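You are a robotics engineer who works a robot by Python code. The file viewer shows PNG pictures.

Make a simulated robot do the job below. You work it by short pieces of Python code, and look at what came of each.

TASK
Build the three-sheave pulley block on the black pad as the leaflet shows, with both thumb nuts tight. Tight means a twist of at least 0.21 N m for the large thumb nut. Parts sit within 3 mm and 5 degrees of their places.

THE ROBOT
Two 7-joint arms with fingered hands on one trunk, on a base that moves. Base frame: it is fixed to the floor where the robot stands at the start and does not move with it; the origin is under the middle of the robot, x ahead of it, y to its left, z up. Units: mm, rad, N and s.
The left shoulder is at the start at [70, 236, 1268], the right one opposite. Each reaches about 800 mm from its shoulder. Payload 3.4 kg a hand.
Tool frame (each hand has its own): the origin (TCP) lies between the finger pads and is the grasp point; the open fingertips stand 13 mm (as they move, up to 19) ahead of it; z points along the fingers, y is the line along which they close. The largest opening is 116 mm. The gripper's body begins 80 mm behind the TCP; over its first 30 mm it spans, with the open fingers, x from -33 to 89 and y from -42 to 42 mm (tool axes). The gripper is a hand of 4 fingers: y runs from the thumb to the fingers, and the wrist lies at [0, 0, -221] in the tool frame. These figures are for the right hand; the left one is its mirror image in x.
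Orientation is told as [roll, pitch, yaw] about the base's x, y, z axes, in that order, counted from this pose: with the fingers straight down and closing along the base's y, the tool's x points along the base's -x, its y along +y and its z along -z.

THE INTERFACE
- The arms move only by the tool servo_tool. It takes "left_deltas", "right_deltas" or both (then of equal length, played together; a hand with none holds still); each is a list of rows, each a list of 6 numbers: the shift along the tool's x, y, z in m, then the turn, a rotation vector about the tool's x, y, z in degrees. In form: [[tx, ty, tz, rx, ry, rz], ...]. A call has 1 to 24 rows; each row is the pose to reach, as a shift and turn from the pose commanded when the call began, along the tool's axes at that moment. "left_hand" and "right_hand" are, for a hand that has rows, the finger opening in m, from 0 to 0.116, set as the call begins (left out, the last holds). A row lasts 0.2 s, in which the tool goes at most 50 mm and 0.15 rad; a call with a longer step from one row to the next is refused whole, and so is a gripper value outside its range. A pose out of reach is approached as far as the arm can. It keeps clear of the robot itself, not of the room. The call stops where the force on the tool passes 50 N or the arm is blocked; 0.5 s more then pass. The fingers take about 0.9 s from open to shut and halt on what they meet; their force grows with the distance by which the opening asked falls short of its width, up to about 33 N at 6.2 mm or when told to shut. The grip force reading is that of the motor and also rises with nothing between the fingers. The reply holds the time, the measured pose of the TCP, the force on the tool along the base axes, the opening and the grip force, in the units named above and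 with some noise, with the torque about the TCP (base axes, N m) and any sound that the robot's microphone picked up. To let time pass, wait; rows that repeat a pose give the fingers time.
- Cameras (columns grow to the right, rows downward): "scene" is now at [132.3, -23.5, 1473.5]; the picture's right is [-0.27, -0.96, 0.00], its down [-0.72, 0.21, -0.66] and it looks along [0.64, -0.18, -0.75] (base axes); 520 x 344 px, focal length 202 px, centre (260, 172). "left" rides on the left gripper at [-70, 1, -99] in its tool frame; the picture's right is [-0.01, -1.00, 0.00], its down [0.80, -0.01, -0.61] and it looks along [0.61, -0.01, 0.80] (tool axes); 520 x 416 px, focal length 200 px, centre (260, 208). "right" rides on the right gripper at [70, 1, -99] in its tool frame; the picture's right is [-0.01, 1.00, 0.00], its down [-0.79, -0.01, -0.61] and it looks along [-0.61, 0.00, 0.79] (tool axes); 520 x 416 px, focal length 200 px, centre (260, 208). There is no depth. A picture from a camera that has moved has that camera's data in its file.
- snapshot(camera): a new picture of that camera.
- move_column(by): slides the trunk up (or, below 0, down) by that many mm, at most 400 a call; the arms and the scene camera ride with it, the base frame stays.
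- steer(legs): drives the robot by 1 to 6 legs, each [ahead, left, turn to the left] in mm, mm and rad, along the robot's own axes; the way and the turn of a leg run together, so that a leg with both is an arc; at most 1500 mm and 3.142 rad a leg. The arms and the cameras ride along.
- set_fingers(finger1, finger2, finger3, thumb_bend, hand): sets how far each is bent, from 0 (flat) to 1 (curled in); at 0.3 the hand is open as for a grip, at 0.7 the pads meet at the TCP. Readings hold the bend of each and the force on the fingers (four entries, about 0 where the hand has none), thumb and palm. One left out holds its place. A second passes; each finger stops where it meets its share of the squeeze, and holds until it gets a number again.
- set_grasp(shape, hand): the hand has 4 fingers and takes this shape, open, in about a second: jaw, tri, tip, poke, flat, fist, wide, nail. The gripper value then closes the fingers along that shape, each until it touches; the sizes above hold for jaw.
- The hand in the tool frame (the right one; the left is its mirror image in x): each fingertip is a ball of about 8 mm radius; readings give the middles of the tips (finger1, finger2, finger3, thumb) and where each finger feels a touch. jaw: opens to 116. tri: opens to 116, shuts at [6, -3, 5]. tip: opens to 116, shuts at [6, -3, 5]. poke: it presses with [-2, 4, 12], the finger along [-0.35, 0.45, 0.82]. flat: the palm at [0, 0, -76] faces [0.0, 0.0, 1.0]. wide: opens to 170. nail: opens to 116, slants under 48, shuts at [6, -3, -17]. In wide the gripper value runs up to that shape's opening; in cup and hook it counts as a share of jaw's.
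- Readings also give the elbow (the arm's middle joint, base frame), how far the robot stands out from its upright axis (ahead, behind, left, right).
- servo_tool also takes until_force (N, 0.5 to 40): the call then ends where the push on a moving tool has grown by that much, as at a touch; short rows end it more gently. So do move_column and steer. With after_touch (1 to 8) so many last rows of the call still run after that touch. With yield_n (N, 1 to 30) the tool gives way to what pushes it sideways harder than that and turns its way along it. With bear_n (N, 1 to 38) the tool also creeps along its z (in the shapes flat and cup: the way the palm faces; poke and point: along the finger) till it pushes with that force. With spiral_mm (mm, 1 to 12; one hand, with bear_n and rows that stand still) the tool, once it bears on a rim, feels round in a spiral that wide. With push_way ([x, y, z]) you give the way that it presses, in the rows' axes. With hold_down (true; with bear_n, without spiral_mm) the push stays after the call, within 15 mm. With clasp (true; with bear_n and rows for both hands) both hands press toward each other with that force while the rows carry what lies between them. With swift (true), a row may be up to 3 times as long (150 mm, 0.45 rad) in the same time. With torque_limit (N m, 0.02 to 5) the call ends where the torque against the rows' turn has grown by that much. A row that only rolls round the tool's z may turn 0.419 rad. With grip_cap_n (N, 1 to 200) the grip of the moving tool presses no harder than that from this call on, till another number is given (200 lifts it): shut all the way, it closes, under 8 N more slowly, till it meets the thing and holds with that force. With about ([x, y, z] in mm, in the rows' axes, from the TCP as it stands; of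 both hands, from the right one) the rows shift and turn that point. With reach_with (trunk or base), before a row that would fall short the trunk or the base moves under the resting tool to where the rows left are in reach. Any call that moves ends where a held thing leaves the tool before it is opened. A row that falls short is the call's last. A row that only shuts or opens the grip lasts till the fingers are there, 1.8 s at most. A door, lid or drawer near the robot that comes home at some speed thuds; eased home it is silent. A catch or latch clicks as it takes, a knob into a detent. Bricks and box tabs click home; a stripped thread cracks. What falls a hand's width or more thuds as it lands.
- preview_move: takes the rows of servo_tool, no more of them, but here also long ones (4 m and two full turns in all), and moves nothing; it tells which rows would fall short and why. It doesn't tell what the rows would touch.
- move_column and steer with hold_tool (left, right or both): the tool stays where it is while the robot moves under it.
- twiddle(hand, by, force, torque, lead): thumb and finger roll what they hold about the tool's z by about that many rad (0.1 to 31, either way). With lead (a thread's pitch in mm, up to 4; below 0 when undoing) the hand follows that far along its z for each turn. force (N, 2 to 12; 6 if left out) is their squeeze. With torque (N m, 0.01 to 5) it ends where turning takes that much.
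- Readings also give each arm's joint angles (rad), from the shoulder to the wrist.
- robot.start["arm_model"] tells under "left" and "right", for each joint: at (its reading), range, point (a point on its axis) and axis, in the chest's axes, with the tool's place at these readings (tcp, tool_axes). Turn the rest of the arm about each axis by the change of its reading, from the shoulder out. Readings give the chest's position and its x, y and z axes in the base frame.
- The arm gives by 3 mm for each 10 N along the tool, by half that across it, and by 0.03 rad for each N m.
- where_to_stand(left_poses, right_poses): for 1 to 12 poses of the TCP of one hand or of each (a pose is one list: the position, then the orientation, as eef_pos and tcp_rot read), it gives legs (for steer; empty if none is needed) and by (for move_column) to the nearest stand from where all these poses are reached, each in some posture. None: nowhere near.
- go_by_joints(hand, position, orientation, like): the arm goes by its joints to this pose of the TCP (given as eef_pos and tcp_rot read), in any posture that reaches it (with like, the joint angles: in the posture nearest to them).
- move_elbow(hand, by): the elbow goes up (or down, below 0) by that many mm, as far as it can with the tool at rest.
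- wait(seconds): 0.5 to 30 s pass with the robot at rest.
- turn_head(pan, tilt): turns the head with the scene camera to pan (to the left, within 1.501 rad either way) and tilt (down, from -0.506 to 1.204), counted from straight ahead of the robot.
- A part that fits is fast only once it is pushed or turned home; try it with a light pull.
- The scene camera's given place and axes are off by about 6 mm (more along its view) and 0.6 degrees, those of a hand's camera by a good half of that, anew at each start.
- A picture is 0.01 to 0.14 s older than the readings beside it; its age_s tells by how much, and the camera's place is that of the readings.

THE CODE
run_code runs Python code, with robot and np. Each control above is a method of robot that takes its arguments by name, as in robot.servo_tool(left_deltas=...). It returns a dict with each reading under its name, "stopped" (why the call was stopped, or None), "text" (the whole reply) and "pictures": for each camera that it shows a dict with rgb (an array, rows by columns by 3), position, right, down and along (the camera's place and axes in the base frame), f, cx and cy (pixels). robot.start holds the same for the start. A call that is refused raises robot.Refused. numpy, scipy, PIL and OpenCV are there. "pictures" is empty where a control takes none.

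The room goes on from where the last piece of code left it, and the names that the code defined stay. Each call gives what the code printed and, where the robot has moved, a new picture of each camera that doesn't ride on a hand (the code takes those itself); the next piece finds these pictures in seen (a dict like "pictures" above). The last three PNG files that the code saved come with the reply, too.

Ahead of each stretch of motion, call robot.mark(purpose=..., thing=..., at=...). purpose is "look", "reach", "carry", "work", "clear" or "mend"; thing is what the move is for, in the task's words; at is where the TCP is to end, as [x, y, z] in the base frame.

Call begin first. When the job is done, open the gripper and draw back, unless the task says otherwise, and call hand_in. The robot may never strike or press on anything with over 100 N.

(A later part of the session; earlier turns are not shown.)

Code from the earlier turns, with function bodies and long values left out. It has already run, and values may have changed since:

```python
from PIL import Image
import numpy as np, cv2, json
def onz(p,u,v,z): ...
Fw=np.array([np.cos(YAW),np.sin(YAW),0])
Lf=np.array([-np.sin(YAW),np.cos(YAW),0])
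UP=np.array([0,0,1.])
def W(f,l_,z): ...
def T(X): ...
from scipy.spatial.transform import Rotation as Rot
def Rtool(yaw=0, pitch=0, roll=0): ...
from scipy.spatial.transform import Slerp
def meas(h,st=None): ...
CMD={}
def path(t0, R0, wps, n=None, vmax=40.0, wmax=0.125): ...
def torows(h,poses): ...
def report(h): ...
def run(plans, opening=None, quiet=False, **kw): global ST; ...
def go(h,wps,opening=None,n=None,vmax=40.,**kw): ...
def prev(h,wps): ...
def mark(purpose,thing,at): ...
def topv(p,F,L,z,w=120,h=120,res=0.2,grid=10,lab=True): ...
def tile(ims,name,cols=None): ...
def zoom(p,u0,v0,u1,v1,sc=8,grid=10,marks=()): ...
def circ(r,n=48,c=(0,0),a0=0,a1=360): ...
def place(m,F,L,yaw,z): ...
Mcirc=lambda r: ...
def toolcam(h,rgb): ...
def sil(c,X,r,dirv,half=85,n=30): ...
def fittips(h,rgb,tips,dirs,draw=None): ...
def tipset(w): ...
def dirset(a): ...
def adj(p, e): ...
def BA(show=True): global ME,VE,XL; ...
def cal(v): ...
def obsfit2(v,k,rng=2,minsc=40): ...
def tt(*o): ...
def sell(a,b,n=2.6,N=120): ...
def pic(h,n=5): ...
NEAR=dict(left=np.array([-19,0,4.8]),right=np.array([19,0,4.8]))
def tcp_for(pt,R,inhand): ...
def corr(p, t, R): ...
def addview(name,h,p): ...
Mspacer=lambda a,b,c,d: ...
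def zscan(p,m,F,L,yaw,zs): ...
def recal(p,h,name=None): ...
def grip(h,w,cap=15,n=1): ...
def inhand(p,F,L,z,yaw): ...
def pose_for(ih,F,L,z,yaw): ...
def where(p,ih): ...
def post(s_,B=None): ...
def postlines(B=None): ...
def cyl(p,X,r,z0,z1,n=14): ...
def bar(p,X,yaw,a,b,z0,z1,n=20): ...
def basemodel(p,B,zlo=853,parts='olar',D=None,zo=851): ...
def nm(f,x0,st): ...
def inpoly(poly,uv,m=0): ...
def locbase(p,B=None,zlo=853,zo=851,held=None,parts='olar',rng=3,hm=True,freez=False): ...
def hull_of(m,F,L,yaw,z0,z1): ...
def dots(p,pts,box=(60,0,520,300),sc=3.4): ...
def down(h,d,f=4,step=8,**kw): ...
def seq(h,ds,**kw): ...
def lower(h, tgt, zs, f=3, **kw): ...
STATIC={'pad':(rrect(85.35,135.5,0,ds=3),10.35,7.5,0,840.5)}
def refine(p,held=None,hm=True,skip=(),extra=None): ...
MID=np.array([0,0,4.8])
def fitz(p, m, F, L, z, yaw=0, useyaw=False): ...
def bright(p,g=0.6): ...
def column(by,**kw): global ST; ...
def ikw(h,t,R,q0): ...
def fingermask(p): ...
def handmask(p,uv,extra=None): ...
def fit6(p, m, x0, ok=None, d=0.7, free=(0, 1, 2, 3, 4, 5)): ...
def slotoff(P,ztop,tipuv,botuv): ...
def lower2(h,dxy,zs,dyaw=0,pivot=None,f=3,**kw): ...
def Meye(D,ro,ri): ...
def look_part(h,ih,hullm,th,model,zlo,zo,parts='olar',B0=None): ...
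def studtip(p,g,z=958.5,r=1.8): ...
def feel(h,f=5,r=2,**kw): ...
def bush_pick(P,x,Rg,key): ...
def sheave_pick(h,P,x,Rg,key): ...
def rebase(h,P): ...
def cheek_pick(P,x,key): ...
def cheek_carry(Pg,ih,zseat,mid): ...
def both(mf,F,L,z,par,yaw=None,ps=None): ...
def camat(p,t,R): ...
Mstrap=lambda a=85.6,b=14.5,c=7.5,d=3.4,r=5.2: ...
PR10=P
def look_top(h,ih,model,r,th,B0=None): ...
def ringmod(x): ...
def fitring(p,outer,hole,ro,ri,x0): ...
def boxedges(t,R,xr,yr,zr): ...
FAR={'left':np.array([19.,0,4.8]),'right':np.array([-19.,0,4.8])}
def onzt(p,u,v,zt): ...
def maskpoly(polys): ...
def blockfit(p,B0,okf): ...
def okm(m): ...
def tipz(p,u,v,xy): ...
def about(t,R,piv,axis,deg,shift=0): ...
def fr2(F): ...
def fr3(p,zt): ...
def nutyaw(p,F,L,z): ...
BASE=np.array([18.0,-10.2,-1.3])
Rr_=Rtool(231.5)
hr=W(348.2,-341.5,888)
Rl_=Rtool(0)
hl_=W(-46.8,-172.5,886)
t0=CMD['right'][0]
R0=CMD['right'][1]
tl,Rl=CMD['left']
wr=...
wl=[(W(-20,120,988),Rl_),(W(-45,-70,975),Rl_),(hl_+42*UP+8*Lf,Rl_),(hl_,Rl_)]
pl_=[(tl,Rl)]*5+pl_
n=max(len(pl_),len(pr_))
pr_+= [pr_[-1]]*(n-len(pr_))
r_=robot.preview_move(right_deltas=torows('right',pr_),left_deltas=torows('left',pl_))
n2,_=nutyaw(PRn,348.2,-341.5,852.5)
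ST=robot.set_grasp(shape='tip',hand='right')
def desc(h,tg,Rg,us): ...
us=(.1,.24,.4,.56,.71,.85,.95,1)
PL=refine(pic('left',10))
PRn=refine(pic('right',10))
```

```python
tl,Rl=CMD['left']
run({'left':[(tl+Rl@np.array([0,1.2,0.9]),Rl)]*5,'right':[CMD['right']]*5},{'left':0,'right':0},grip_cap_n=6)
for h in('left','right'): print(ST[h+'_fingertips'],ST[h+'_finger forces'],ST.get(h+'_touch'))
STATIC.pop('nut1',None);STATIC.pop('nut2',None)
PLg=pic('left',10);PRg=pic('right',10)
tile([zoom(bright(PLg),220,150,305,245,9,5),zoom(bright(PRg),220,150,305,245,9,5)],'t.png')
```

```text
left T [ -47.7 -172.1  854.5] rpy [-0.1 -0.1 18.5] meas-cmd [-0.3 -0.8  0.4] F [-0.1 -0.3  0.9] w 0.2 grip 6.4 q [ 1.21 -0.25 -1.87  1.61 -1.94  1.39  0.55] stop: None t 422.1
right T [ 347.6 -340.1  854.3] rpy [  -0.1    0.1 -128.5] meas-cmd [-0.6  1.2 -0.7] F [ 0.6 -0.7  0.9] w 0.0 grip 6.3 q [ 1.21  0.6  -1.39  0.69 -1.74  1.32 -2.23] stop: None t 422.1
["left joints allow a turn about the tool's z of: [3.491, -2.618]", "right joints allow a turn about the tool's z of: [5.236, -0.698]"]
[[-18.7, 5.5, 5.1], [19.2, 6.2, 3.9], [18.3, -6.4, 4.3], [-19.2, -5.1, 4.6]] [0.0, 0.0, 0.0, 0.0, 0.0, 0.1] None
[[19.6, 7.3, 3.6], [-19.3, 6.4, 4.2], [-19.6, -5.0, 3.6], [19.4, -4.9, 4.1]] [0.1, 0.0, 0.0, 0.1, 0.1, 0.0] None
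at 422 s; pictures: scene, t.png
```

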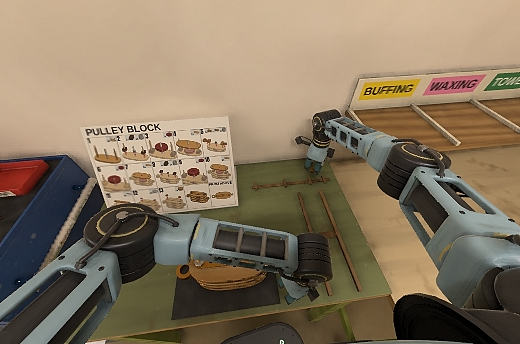

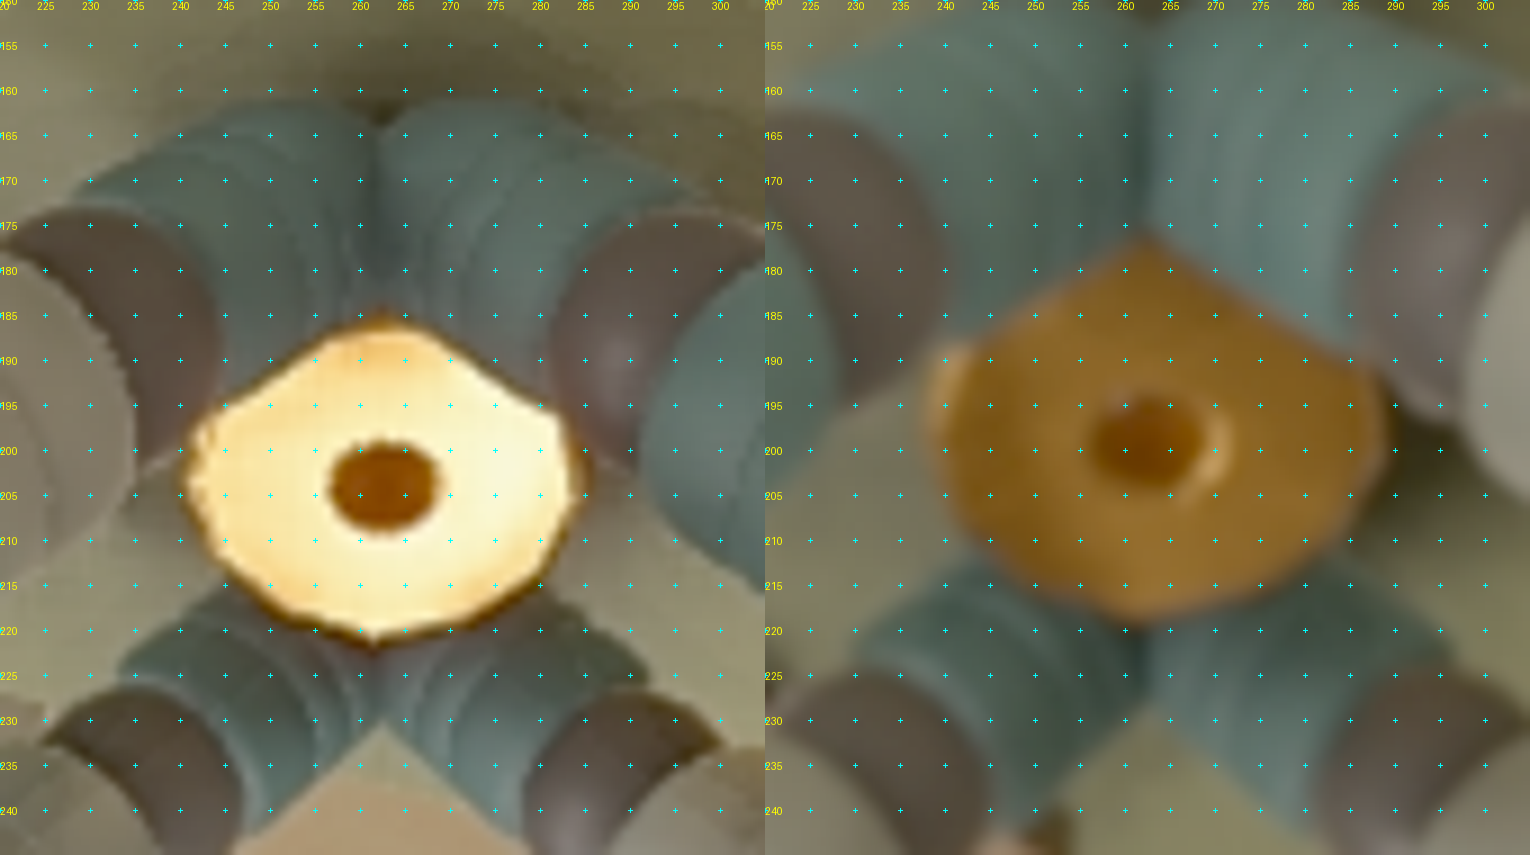

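```python
def nutc(p,uv,zt): return p['t']+p['R']@onzt(p,*uv,zt)
cl=onzt(PLg,262.7,204,2.2);cr=onzt(PRg,262.5,199,2.2);print(cl,cr)
plans={}
for h,c,yaw in(('left',cl,3.5),('right',cr,248)):
    t0,R0=CMD[h];N=t0+R0@np.r_[c[:2],0];Rg=Rtool(yaw);t1=N-Rg@np.array([-19.,0,0]);t1[2]=t0[2]+0.2
    plans[h]=[(t0,R0)]*2+path(t0,R0,[(t1,Rg)],n=5);print(h,T(t1))
r_=robot.preview_move(right_deltas=torows('right',plans['right']),left_deltas=torows('left',plans['left']));print(r_['text']);assert 'short' not in r_['text']
mark('mend','thumb nut',plans['left'][-1][0])
run(plans,{'left':40,'right':40},until_force=4)
PL=pic('left',10);PRn=pic('right',10)
tile([zoom(bright(PL),200,125,325,250,6,5),zoom(bright(PRn),200,165,325,290,6,5)],'t.png')
```

```text
[0.498 0.337 2.2  ] [-0.799  0.705  2.2  ]
left [ -66.959 -172.283  854.3  ]
right [ 355.355 -324.795  855.2  ]
every row is in reach
left fingertips at the last pose, as now bent (base frame): [[480.0, -217.0, 851.0], [444.0, -206.0, 852.0], [441.0, -217.0, 852.0], [477.0, -228.0, 852.0]]
right fingertips at the last pose, as now bent (base frame): [[816.0, -501.0, 851.0], [790.0, -528.0, 851.0], [782.0, -520.0, 851.0], [808.0, -492.0, 851.0]]
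left T [ -67.7 -173.2  856. ] rpy [0.1 0.2 3.7] meas-cmd [-0.7 -1.   1.7] F [-0.4  0.4 -0.5] w 40.1 grip 0.1 q [ 1.23 -0.27 -1.9   1.65 -1.92  1.38  0.36] stop: None t 424.8
right T [ 354.4 -323.4  854.4] rpy [   0.1    0.2 -112.1] meas-cmd [-1.   1.4 -0.8] F [-0.2 -0.9  0.1] w 40.0 grip 0.1 q [ 1.22  0.53 -1.4   0.62 -1.74  1.32 -2.52] stop: None t 424.8
["left joints allow a turn about the tool's z of: [3.316, -2.967]", "right joints allow a turn about the tool's z of: [5.585, -0.349]"]
at 425 s; pictures: scene, t.png
```

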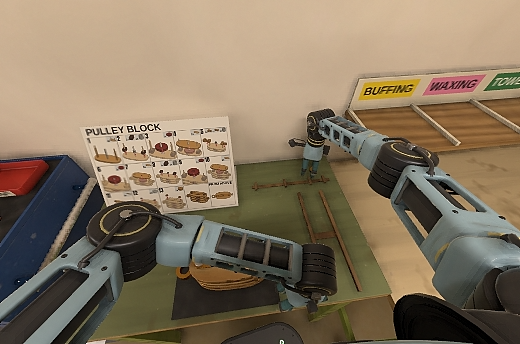

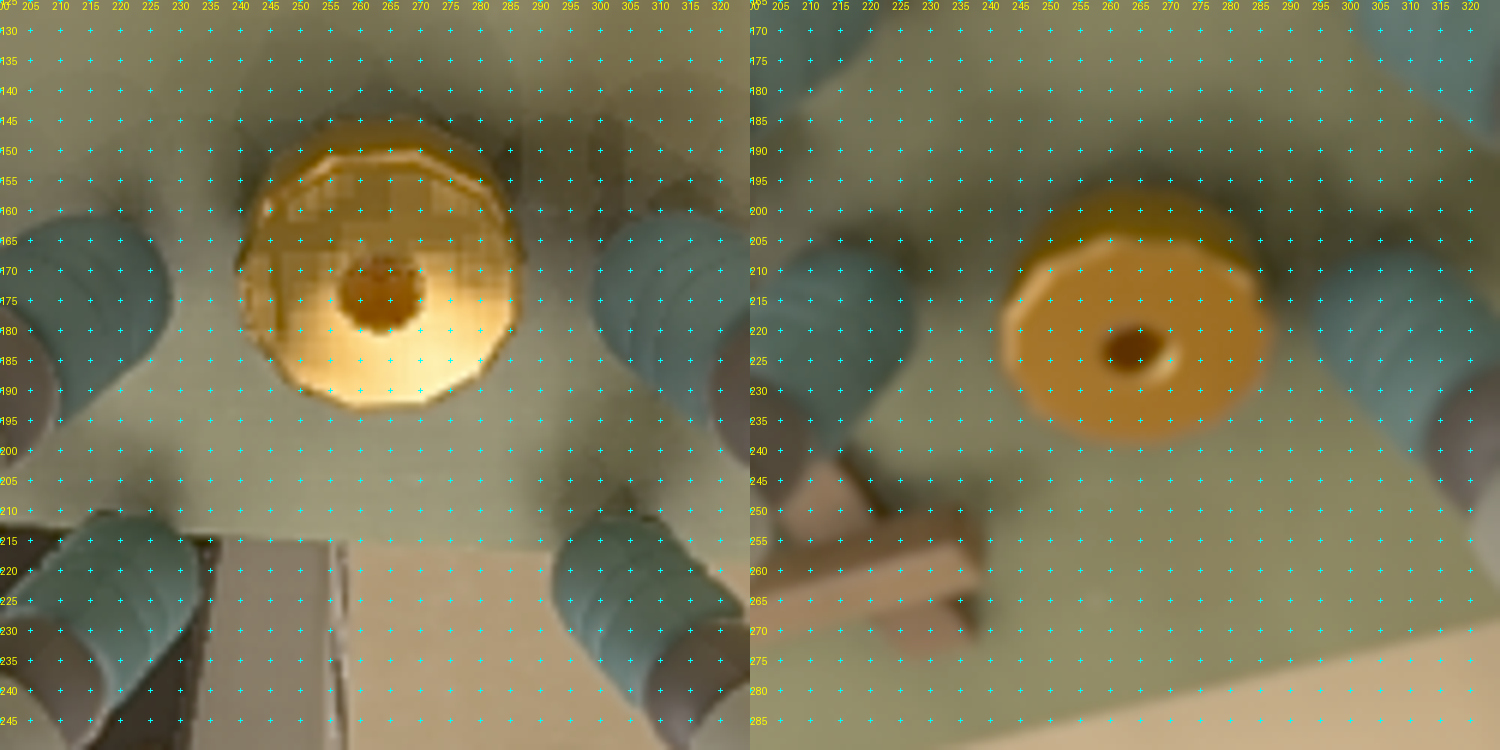

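```python
import inspect
PL=pic('left',6);PRn=pic('right',6);PS=pic('scene',4)
Image.fromarray(np.asarray(PL['rgb']).astype(np.uint8)).resize((1040,832),Image.BICUBIC).save('a.png')
Image.fromarray(np.asarray(PRn['rgb']).astype(np.uint8)).resize((1040,832),Image.BICUBIC).save('b.png')
Image.fromarray(np.asarray(PS['rgb']).astype(np.uint8)).resize((1300,860),Image.BICUBIC).save('c.png')
report('left');report('right');print(NEAR,FAR,MID)
print(ST['left_fingertips'],ST['right_fingertips'])
print([k for k in ST.keys()])
```

```text
left T [ -67.7 -173.2  856. ] rpy [0.1 0.2 3.7] meas-cmd [-0.7 -1.   1.7] F [-0.4  0.4 -0.5] w 40.1 grip 0.1 q [ 1.23 -0.27 -1.9   1.65 -1.92  1.38  0.36] stop: None t 424.8
right T [ 354.4 -323.4  854.4] rpy [   0.1    0.2 -112.1] meas-cmd [-1.   1.4 -0.8] F [-0.2 -0.9  0.1] w 40.0 grip 0.1 q [ 1.22  0.53 -1.4   0.62 -1.74  1.32 -2.52] stop: None t 424.8
{'left': array([-19. ,   0. ,   4.8]), 'right': array([19. ,  0. ,  4.8])} {'left': array([19. ,  0. ,  4.8]), 'right': array([-19. ,   0. ,   4.8])} [0.  0.  4.8]
[[-18.1, 27.9, 5.3], [19.0, 28.1, 5.1], [18.8, -27.2, 5.4], [-19.2, -28.1, 5.2]] [[19.2, 28.0, 3.7], [-18.8, 27.7, 5.1], [-19.6, -28.9, 4.6], [19.6, -28.7, 5.2]]
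['stopped', 'text', 'clock', 'left_eef_pos', 'left_tcp_rot', 'left_ft_force', 'left_ft_torque', 'left_width', 'left_grip_force', 'left_shape', 'left_bend', 'left_finger forces', 'left_fingertips', 'left_joint angles', 'left_elbow', 'right_eef_pos', 'right_tcp_rot', 'right_ft_force', 'right_ft_torque', 'right_width', 'right_grip_force', 'right_shape', 'right_bend', 'right_finger forces', 'right_fingertips', 'right_joint angles', 'right_elbow', "left joints allow a turn about the tool's z of", "right joints allow a turn about the tool's z of", 'trunk travel left (down, up)', 'robot x, y, heading', 'stands out', 'chest position', 'chest axes', 'head pan, tilt', 'pictures']
at 425 s; pictures: a.png, b.png, c.png
```

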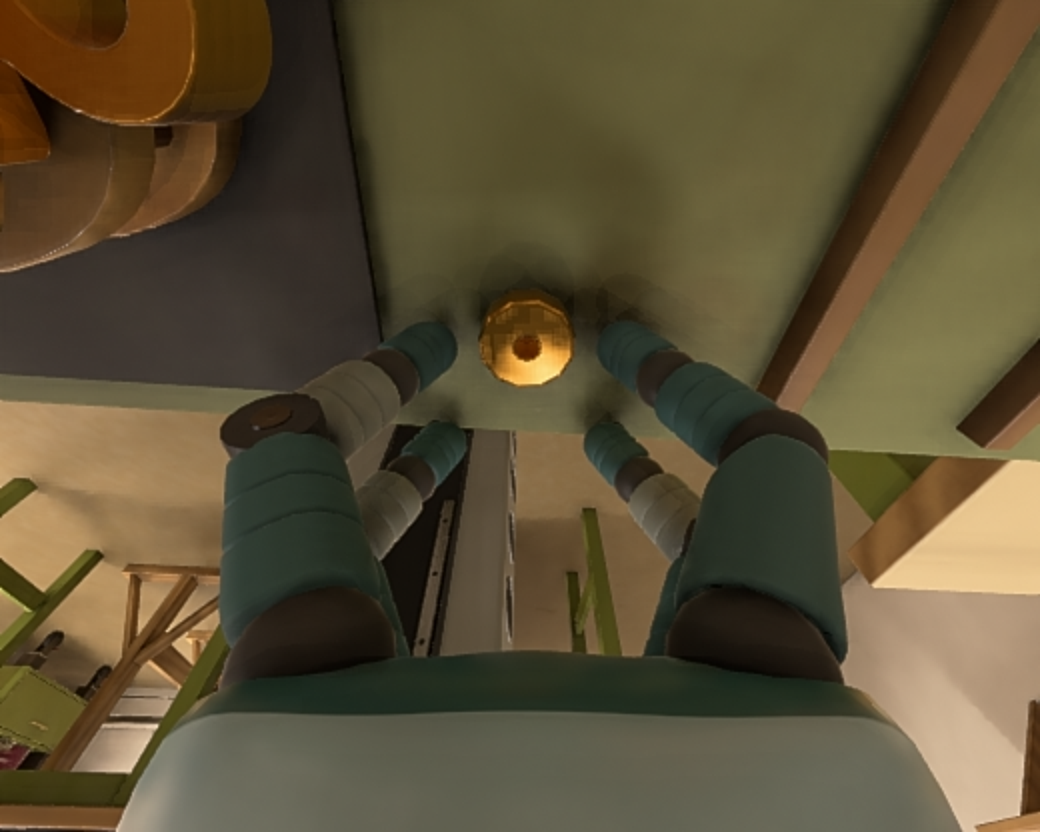

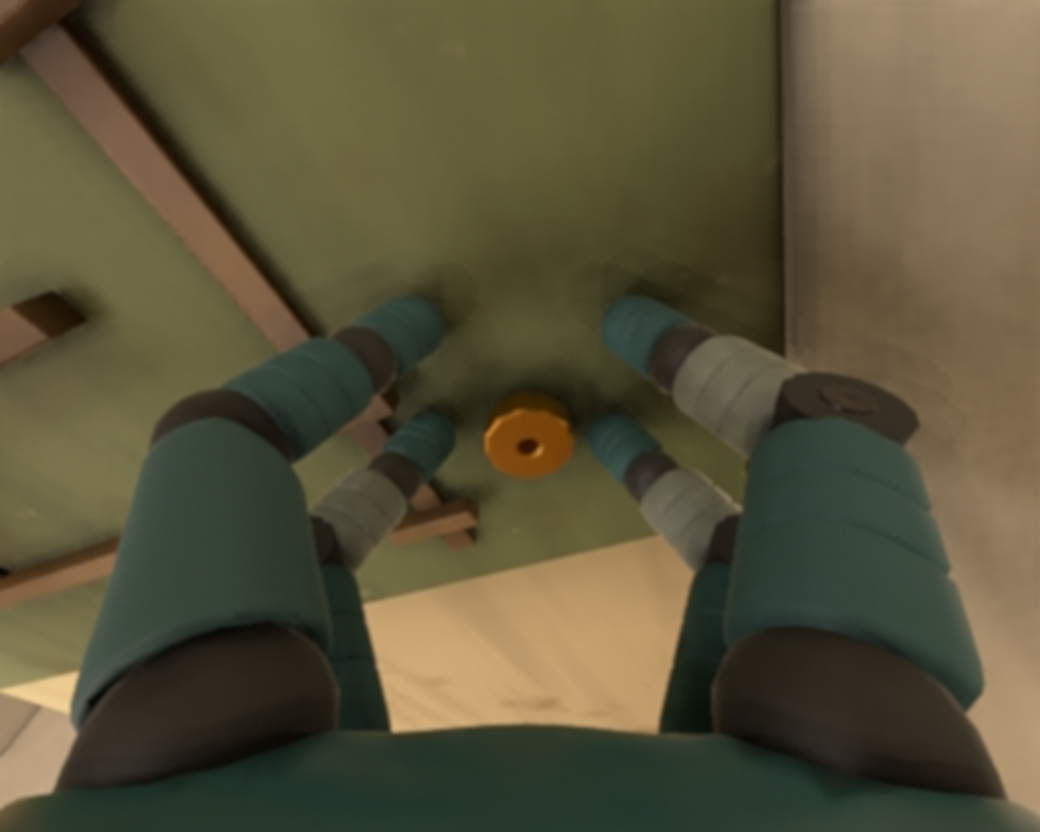

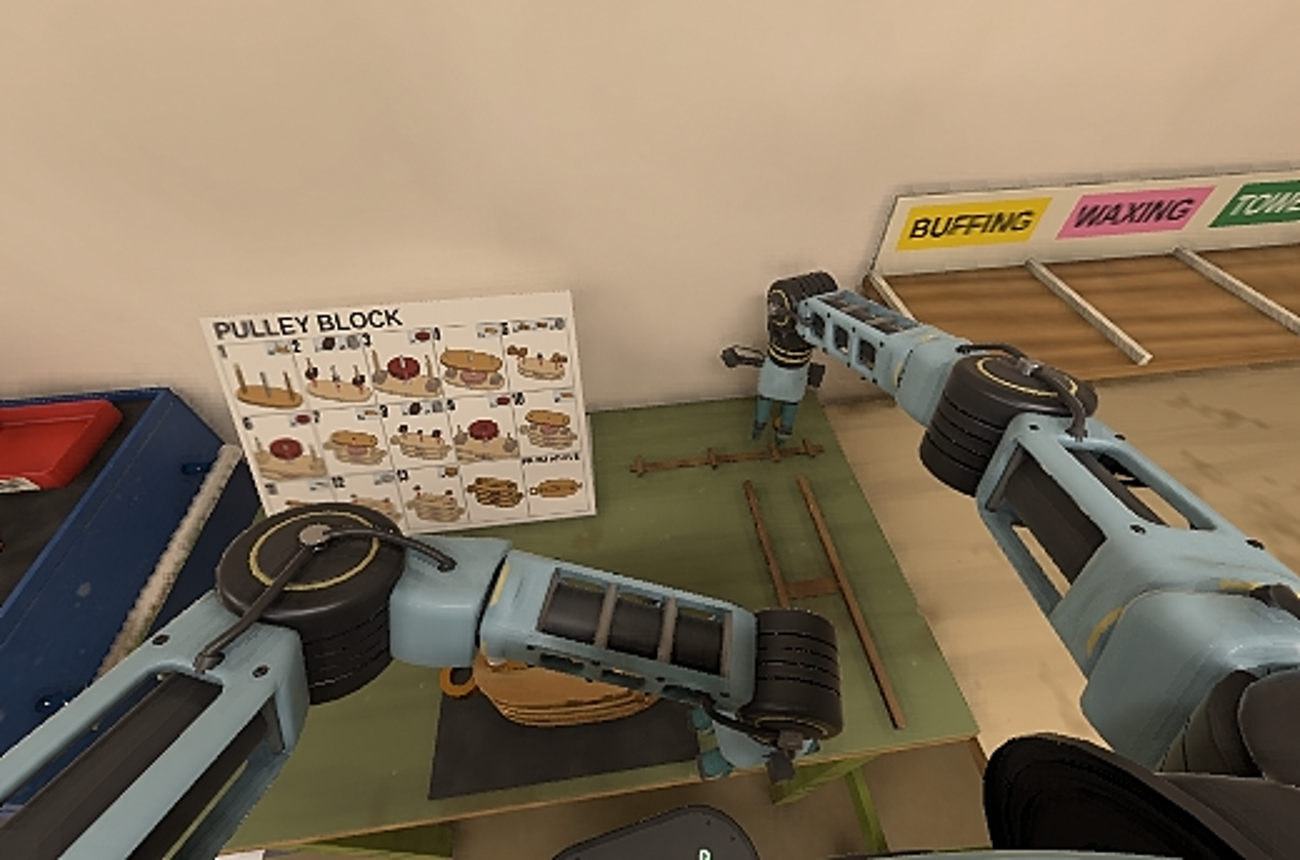

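```python
tl,Rl=CMD['left'];tr,Rr=CMD['right']
print(onzt(PL,263.5,174,3).round(1),onzt(PRn,264.5,223,2).round(1))
tl2=tl-np.array([0,0,1.2]);tr2=tr+Rr@np.array([0,1.2,0])
mark('reach','thumb nuts',tl2)
run({'left':[(tl2,Rl)]*2,'right':[(tr2,Rr)]*2},{'left':30,'right':31},grip_cap_n=6)
run({'left':[CMD['left']],'right':[CMD['right']]},{'left':14,'right':14},grip_cap_n=6)
for h in('left','right'): print(ST[h+'_fingertips'],ST[h+'_finger forces'])
PL=pic('left',6);PRn=pic('right',6)
zoom(PL,200,120,330,250,7).save('a.png');zoom(PRn,200,140,330,270,7).save('b.png')
```

```text
[-20.2   0.1   3. ] [-18.5   1.9   2. ]
left T [ -67.9 -171.9  854.7] rpy [0.1 0.2 3.7] meas-cmd [-0.9  0.4  1.6] F [-0.   0.9  0.1] w 28.7 grip 0.1 q [ 1.23 -0.27 -1.9   1.65 -1.92  1.38  0.36] stop: None t 425.8
right T [ 354.5 -323.4  854.2] rpy [   0.1    0.2 -112.2] meas-cmd [-2.   1.9 -1. ] F [-1.   0.3  0. ] w 31.4 grip 0.1 q [ 1.22  0.53 -1.4   0.62 -1.74  1.32 -2.52] stop: None t 425.8
["left joints allow a turn about the tool's z of: [3.316, -2.967]", "right joints allow a turn about the tool's z of: [5.585, -0.349]"]
left T [ -67.8 -172.   854.6] rpy [0.1 0.2 3.7] meas-cmd [-0.9  0.3  1.5] F [-0.6 -0.6 -0.7] w 19.7 grip 6.0 q [ 1.23 -0.27 -1.9   1.65 -1.92  1.38  0.36] stop: None t 428.0
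right T [ 354.5 -323.8  854.6] rpy [   0.1    0.2 -112.2] meas-cmd [-1.9  1.5 -0.6] F [ 0.1  0.3 -0.3] w 20.4 grip 5.6 q [ 1.22  0.53 -1.4   0.62 -1.74  1.32 -2.52] stop: None t 428.0
["left joints allow a turn about the tool's z of: [3.316, -2.967]", "right joints allow a turn about the tool's z of: [5.585, -0.349]"]
[[-19.2, 19.4, 5.1], [18.8, 10.0, 1.8], [18.7, -8.4, 3.0], [-18.7, -18.4, 3.7]] [5.9, 0.0, 0.1, 0.0, 6.1, 0.0]
[[18.4, 9.5, 1.8], [-18.7, 18.1, 3.6], [-19.0, -19.1, 3.9], [18.4, -12.2, 2.5]] [0.0, 5.2, 5.3, 0.0, 0.0, 0.1]
at 430 s; pictures: scene, a.png, b.png
```

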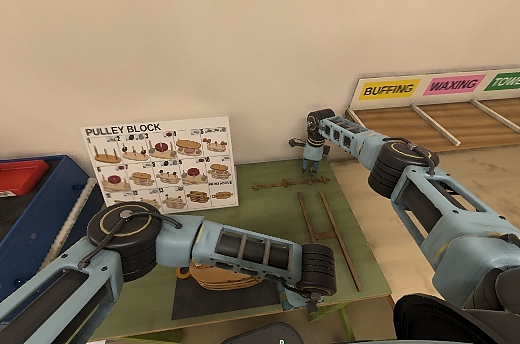

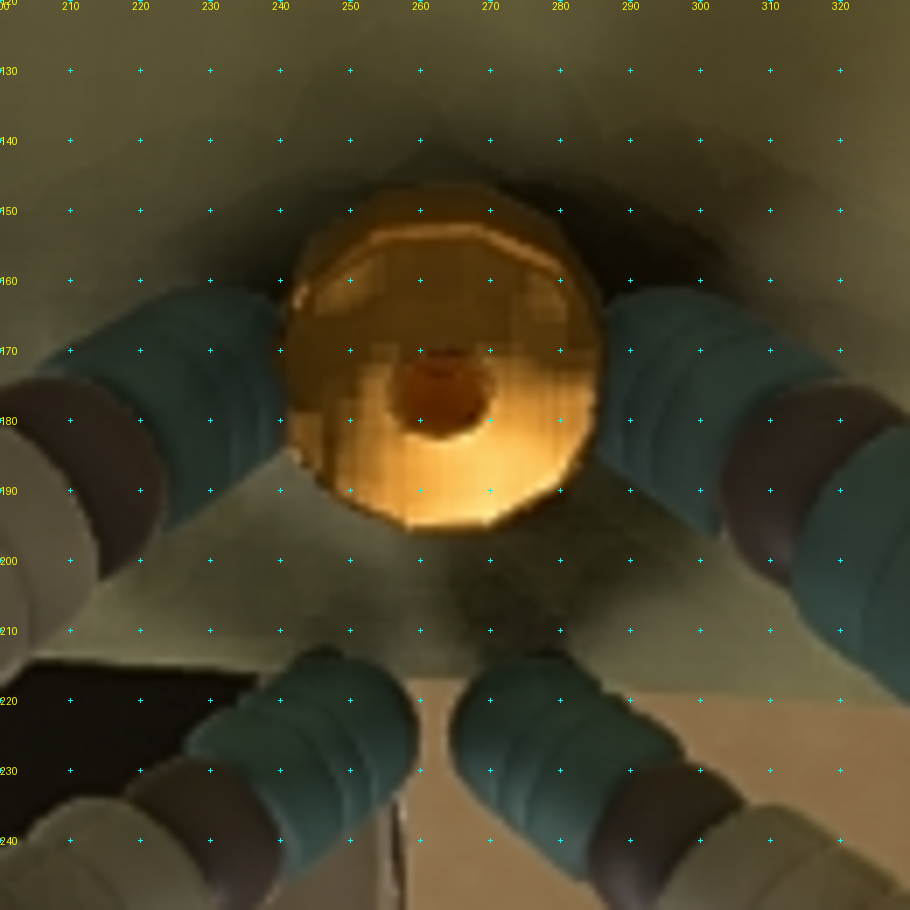

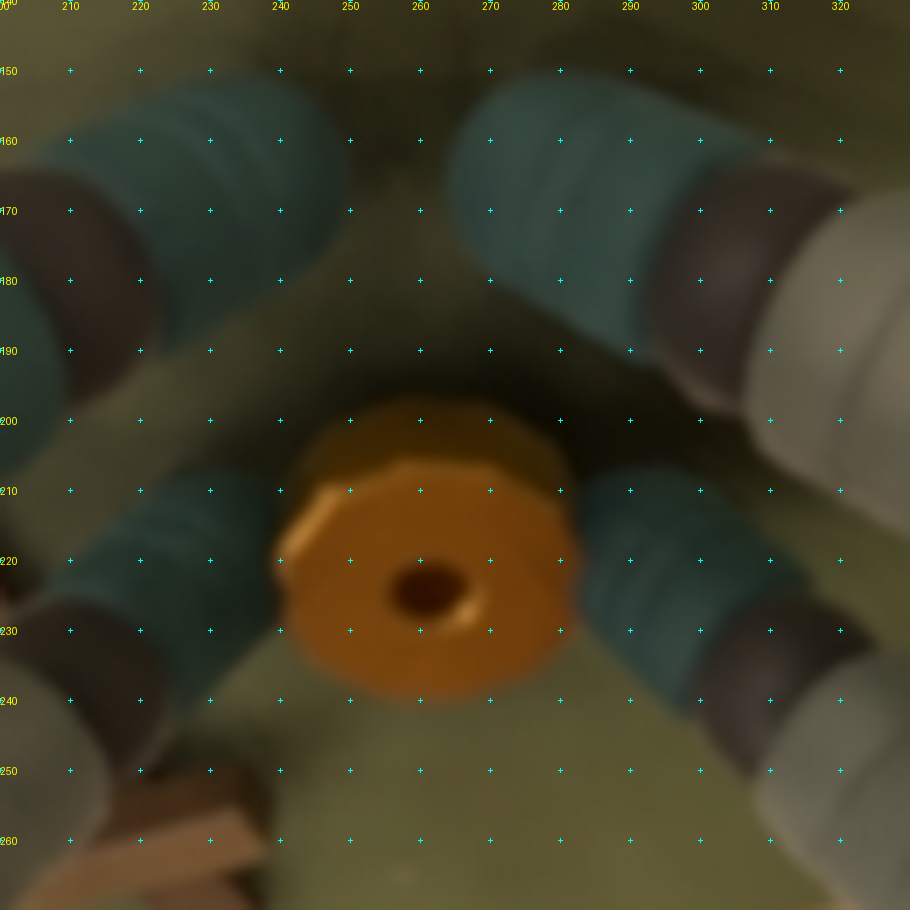

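```python
for P,(u,v) in((PL,(263,176.2)),(PRn,(261.3,224.3))):
    print([onzt(P,u,v,z).round(2) for z in(1,2,3)],T(P['t']).round(1))
    X=T(P['t']+P['R']@onzt(P,u,v,2));print(X.round(2),nutyaw(P,*X[:2],852.5))
print(ST['text'])
```

```text
[array([-19.83,   0.39,   1.  ]), array([-19.29,   0.38,   2.  ]), array([-18.75,   0.37,   3.  ])] [ -66.3 -172.7  853.7]
[ -47.1  -171.07  851.68] (array([ -46.45, -170.95,   12.8 ,    8.11]), np.float64(57.10335922241211))
[array([-18.6 ,  -0.06,   1.  ]), array([-19.5 ,  -0.06,   2.  ]), array([-20.4 ,  -0.06,   3.  ])] [ 353.  -321.7  854.2]
[ 345.57 -339.71  852.19] (array([ 345.89, -339.14,   13.4 ,    3.66]), np.float64(40.17287063598633))
clock: 428.0
left_eef_pos: [460.3, -215.6, 854.6]
left_tcp_rot: [0.002, 0.003, -0.307]
left_ft_force: [-0.8, -0.3, -0.7]
left_mean force: [0.01, -0.09, -0.01]
left_ft_torque: [0.01, 0.03, 0.0]
left_width: 19.7
left_grip_force: 6.0
left_shape: tip
left_bend: [0.62, 0.7, 0.7, 0.62]
left_finger forces: [5.9, 0.0, 0.1, 0.0, 6.1, 0.0]
left_fingertips: [[-19.2, 19.4, 5.1], [18.8, 10.0, 1.8], [18.7, -8.4, 3.0], [-18.7, -18.4, 3.7]]
left_touch: [[-18.1, 13.0, 4.8], -, -, [-19.0, -12.2, 3.9]]
left_joint angles: [1.229, -0.272, -1.901, 1.648, -1.925, 1.375, 0.36]
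left_elbow: [622.2, 33.9, 1144.5]
right_eef_pos: [798.6, -510.5, 854.6]
right_tcp_rot: [0.001, 0.004, -2.33]
right_ft_force: [0.2, 0.2, -0.3]
right_mean force: [-0.02, -0.05, -0.3]
right_ft_torque: [-0.01, -0.01, -0.01]
right_width: 20.4
right_grip_force: 5.6
right_shape: tip
right_bend: [0.7, 0.63, 0.63, 0.64]
right_finger forces: [0.0, 5.2, 5.3, 0.0, 0.0, 0.1]
right_fingertips: [[18.4, 9.5, 1.8], [-18.7, 18.1, 3.6], [-19.0, -19.1, 3.9], [18.4, -12.2, 2.5]]
right_touch: [-, [-18.4, 12.9, 4.3], [-18.8, -12.5, 4.4], -]
right_joint angles: [1.22, 0.529, -1.401, 0.621, -1.738, 1.316, -2.524]
right_elbow: [508.4, -439.4, 1158.4]
left joints allow a turn about the tool's z of: [3.316, -2.967]
right joints allow a turn about the tool's z of: [5.585, -0.349]
trunk travel left (down, up): [-747.0, 193.0]
robot x, y, heading: [288.9, -28.0, -0.23]
stands out: [665.0, 263.0, 299.0, 422.0]
chest position: [292.4, -32.8, 1239.3]
chest axes: [[0.9742, -0.2255, -0.003], [0.2255, 0.9742, 0.0017], [0.0025, -0.0023, 1.0]]
head pan, tilt: [-0.278, 0.845]
at 430 s; pictures: none, as the robot has not moved
```

```python
IHN={'left':np.array([-19.5,0.4,2.]),'right':np.array([-19.4,0.,2.])}
R0=Rtool(0);t0,Rc=CMD['left']
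pl=post(1);print(pl)
tg=tcp_for(W(pl[0]-6,pl[1],956.8+12+40),R0,IHN['left']);print(T(tg))
mark('carry','thumb nut',tcp_for(W(*pl,968),R0,IHN['left']))
a=T(t0)
wps=[(W(a[0],a[1],872),Rc),(W(a[0],a[1]-1,930),Rc),(W(-55,-150,995),R0),(W(-22,-30,1018),R0),(tg,R0)]
prev('left',wps)
seq('left',[(0,0,2),(0,0,7),(0,0,14)])
print(ST['left_finger forces'])
P=pic('left',2);zoom(P,200,120,330,250,7).save('a.png')
```

```text
[19.615 60.982]
[  -5.885   60.582 1010.8  ]
every row is in reach
left fingertips at the last pose, as now bent (base frame): [[627.0, -12.0, 1007.0], [588.0, -6.0, 1010.0], [581.0, -24.0, 1010.0], [613.0, -46.0, 1008.0]]
left T [ -66.7 -172.   869.9] rpy [0.1 0.2 3.7] meas-cmd [0.2 0.3 2.8] F [-0.5 -0.4 -1.1] w 19.7 grip 6.2 q [ 1.25 -0.27 -1.87  1.68 -1.9   1.4   0.37] stop: None t 431.0
["left joints allow a turn about the tool's z of: [3.316, -2.967]"]
[6.0, 0.0, 0.0, 0.0, 6.0, 0.0]
at 431 s; pictures: scene, a.png
```

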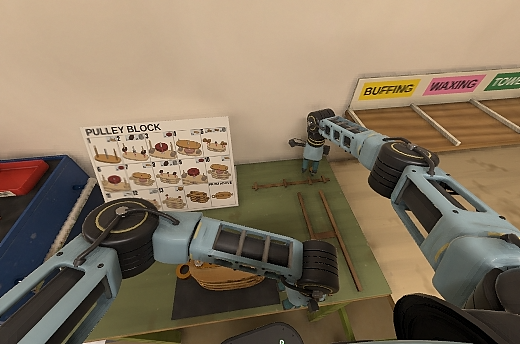

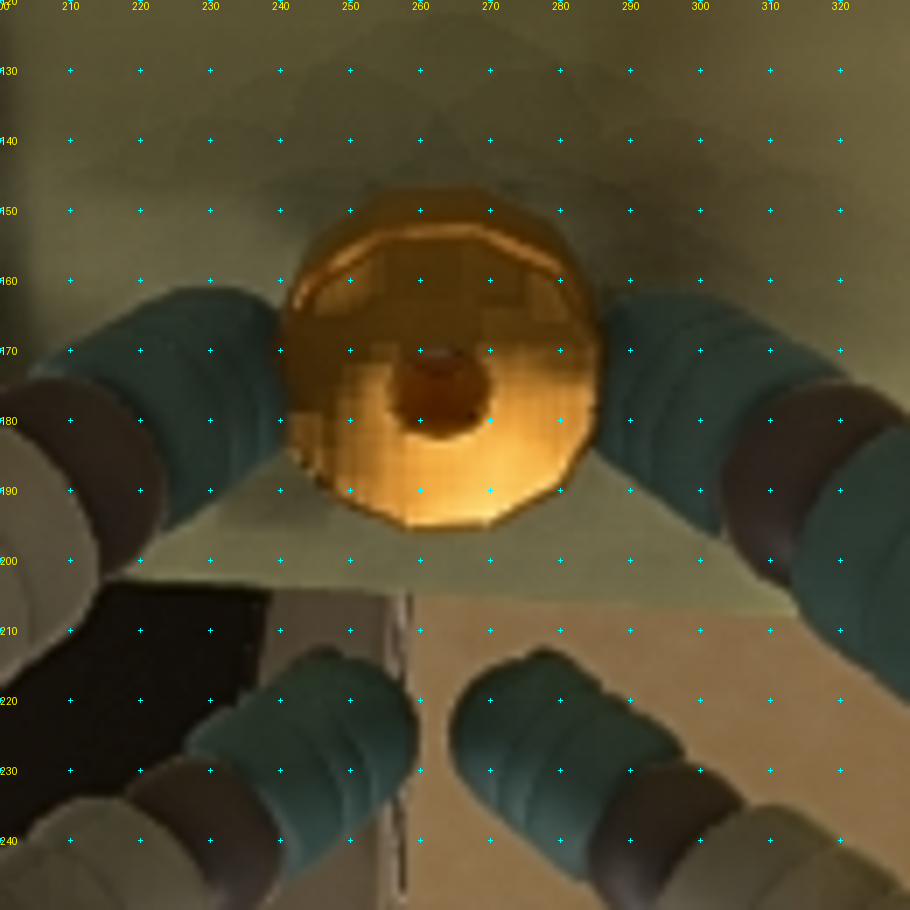

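```python
tg=tcp_for(W(pl[0]-14,pl[1],956.8+12+15),R0,IHN['left'])
a=T(CMD['left'][0])
go('left',[(W(a[0],a[1]-1,935),Rc),(W(-58,-150,990),R0),(W(-35,-30,1005),R0),(tg,R0)])
P1=pic('left',8);print(ST['left_finger forces'])
zoom(P1,110,40,410,280,3.4,20).save('a.png');zoom(P1,215,105,315,205,9).save('b.png')
```

```text
left T [-13.8  59.  987.5] rpy [-0.1  0.1 -0.1] meas-cmd [ 0.1 -1.6  1.7] F [ 0.3  0.1 -0.5] w 19.6 grip 5.5 q [ 1.42  0.67 -1.56  2.36 -1.71  1.6  -0.03] stop: None t 436.0
["left joints allow a turn about the tool's z of: [2.967, -3.142]"]
[5.8, 0.1, 0.0, 0.0, 5.9, 0.1]
at 437 s; pictures: scene, a.png, b.png
```

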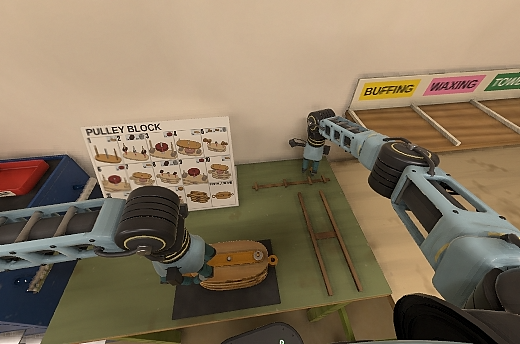

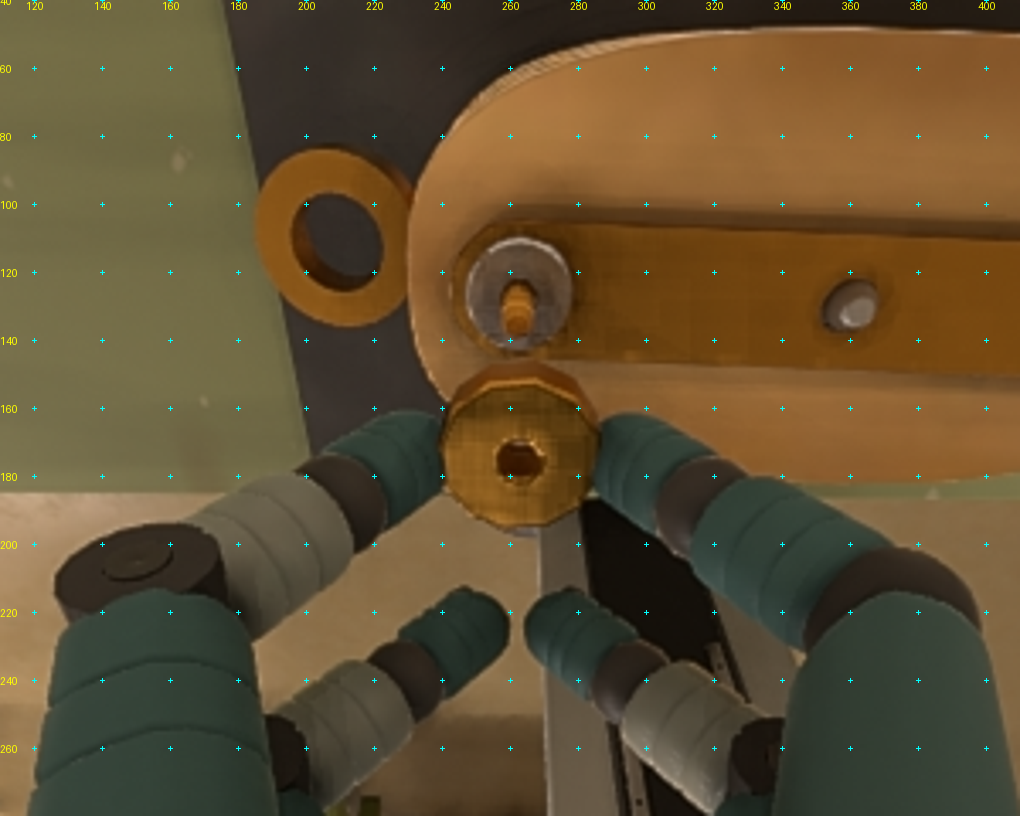

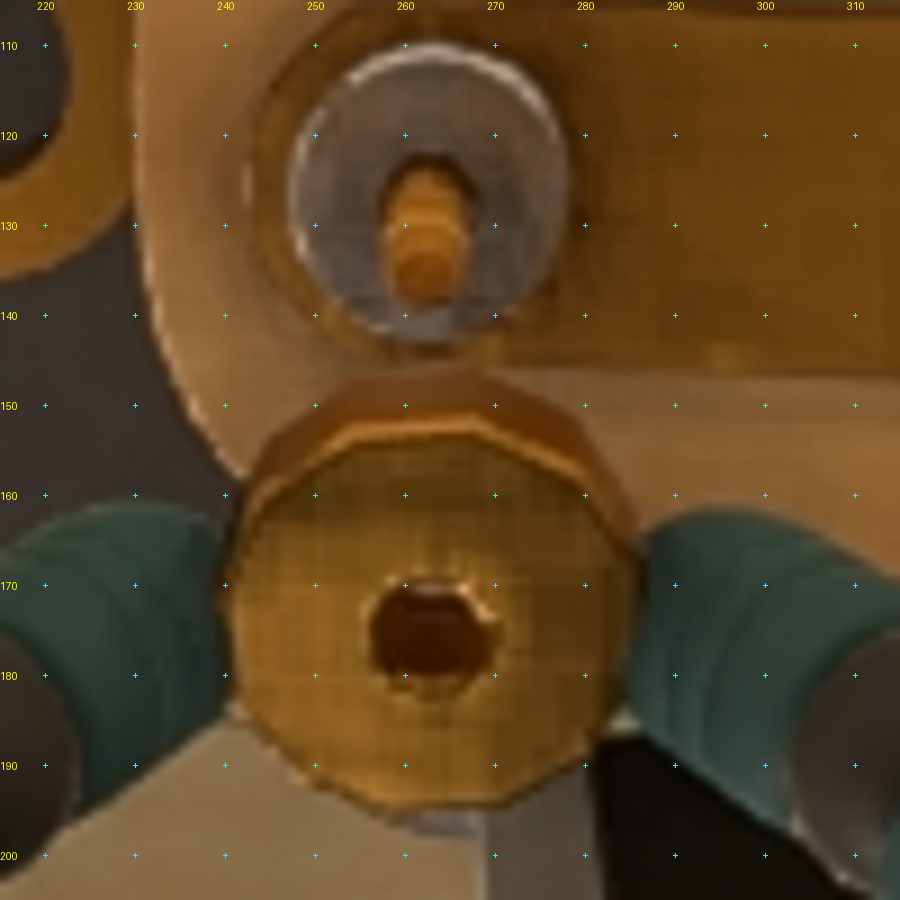

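```python
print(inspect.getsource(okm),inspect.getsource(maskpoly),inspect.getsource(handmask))
print('tool',T(P1['t']).round(2))
print('tip',onz(P1,262.4,135.7,956.8), 'washer',onz(P1,262.8,126.8,940.5))
hN=onzt(P1,263,175.8,2);print(hN,T(P1['t']+P1['R']@hN))
okf=lambda uv:(uv[:,0]>3)&(uv[:,0]<517)&(uv[:,1]>3)&((uv[:,1]<143)|((uv[:,0]>285)&(uv[:,1]<156))|((uv[:,0]>345)&(uv[:,1]<185)))
b1,pts=blockfit(P1,BASE,okf);print(post(1,b1),post(-1,b1))
dots(P1,pts).save('a.png') if False else None
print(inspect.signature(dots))
```

```text
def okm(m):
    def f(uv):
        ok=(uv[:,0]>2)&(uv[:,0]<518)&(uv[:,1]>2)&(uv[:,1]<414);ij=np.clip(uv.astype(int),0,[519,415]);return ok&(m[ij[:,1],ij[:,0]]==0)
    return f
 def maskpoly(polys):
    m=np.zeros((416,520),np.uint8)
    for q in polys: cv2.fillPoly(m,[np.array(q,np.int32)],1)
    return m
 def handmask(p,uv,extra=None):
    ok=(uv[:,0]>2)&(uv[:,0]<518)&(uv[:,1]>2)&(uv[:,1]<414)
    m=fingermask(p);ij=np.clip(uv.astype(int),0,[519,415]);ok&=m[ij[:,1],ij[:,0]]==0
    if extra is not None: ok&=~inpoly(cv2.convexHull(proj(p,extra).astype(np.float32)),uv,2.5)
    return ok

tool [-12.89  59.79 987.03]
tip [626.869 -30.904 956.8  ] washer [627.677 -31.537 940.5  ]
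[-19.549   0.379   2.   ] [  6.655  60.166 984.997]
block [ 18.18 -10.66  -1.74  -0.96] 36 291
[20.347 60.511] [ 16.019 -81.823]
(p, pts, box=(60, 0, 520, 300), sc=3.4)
at 437 s; pictures: none, as the robot has not moved
```

```python
print([T(onz(P1,262.4,135.7,z)).round(2) for z in(955,956,956.8)],T(onz(P1,262.8,126.8,940.5)).round(2))
dots(P1,pts).save('a.png')
```

```text
[array([ 19.66,  60.59, 955.  ]), array([ 19.97,  60.59, 956.  ]), array([ 20.23,  60.59, 956.8 ])] [ 21.21  60.3  940.5 ]
at 437 s; pictures: a.png
```

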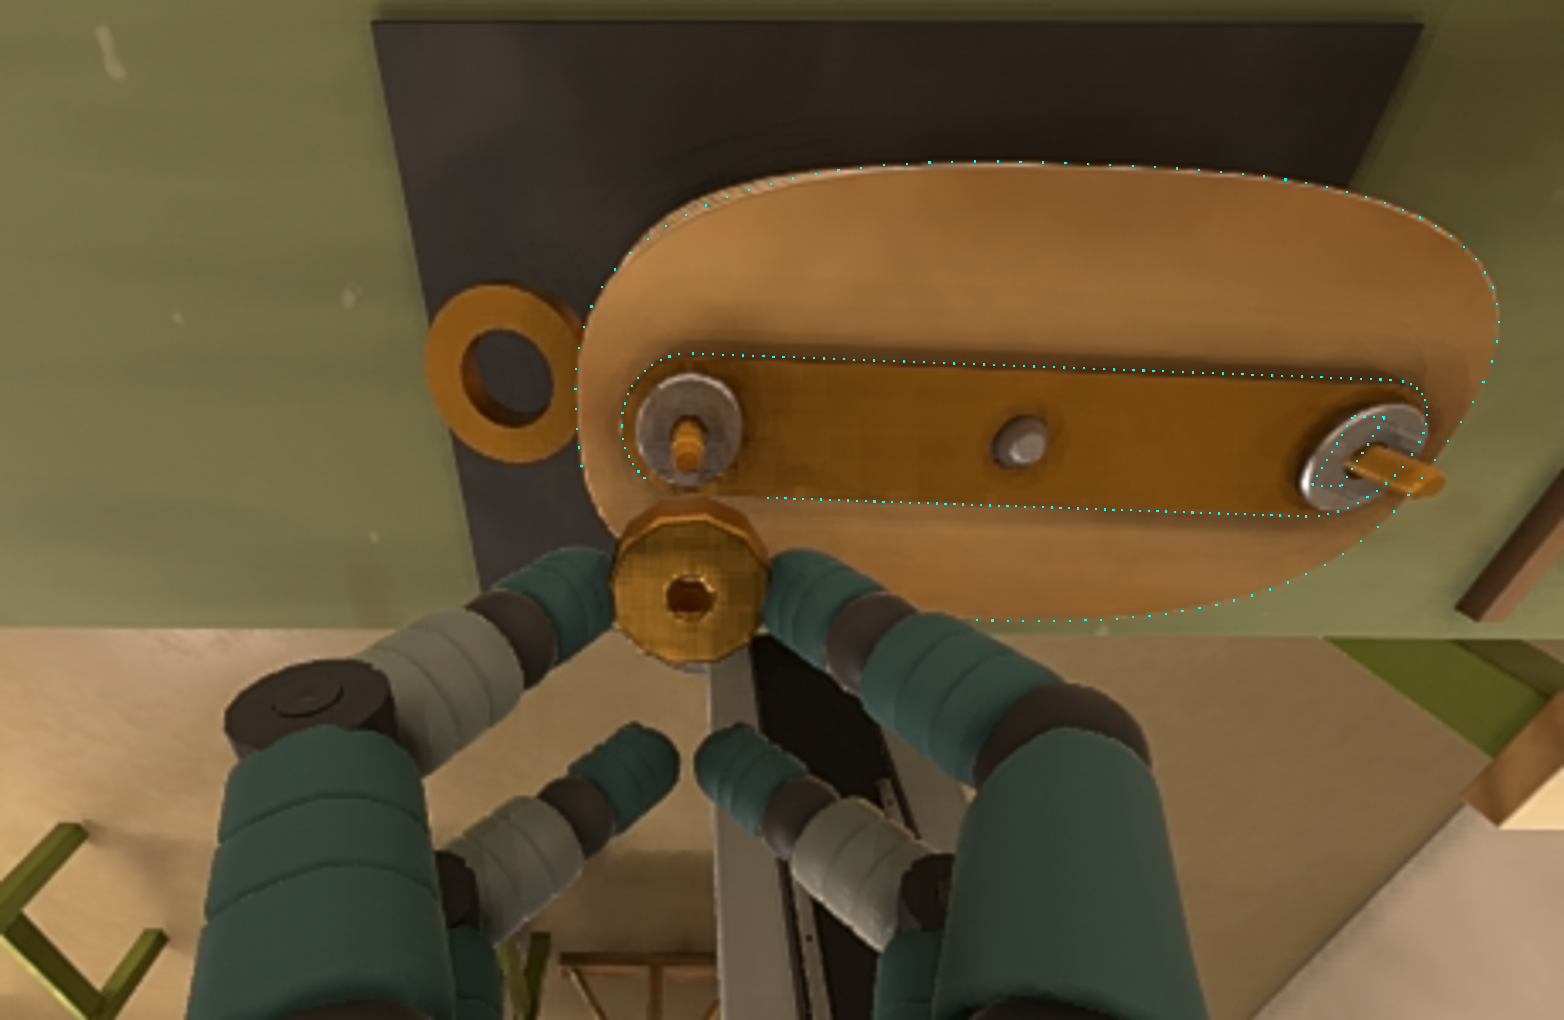

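```python
seq('left',[(3,.1,-1.5),(8,.25,-5),(12.3,.4,-10),(13.5,.4,-13.5)])
P2=pic('left',8)
hN=onzt(P2,263,175.8,2);print(T(P2['t']+P2['R']@hN))
okf2=lambda uv:(uv[:,0]>3)&(uv[:,0]<517)&(uv[:,1]>3)&((uv[:,1]<143)|((uv[:,0]>287)&(uv[:,1]<158))|((uv[:,0]>345)&(uv[:,1]<178))|((uv[:,0]>410)&(uv[:,1]<260)))
b2,pts=blockfit(P2,b1,okf2);print(post(1,b2),post(-1,b2))
dots(P2,pts).save('a.png');zoom(P2,215,115,315,215,9).save('b.png')
```

```text
left T [ -1.6  60.2 973.9] rpy [ 0.1  0.1 -0.1] meas-cmd [-1.2 -0.7  1.6] F [ 0.6 -0.3 -1.3] w 18.3 grip 5.8 q [ 1.4   0.67 -1.58  2.31 -1.75  1.58 -0.07] stop: None t 440.4
["left joints allow a turn about the tool's z of: [2.967, -3.142]"]
[ 20.341  61.75  972.457]
block [ 19.37 -10.    -1.77  -0.07] 36 242
[21.577 61.169] [ 17.173 -81.163]
at 442 s; pictures: scene, a.png, b.png
```

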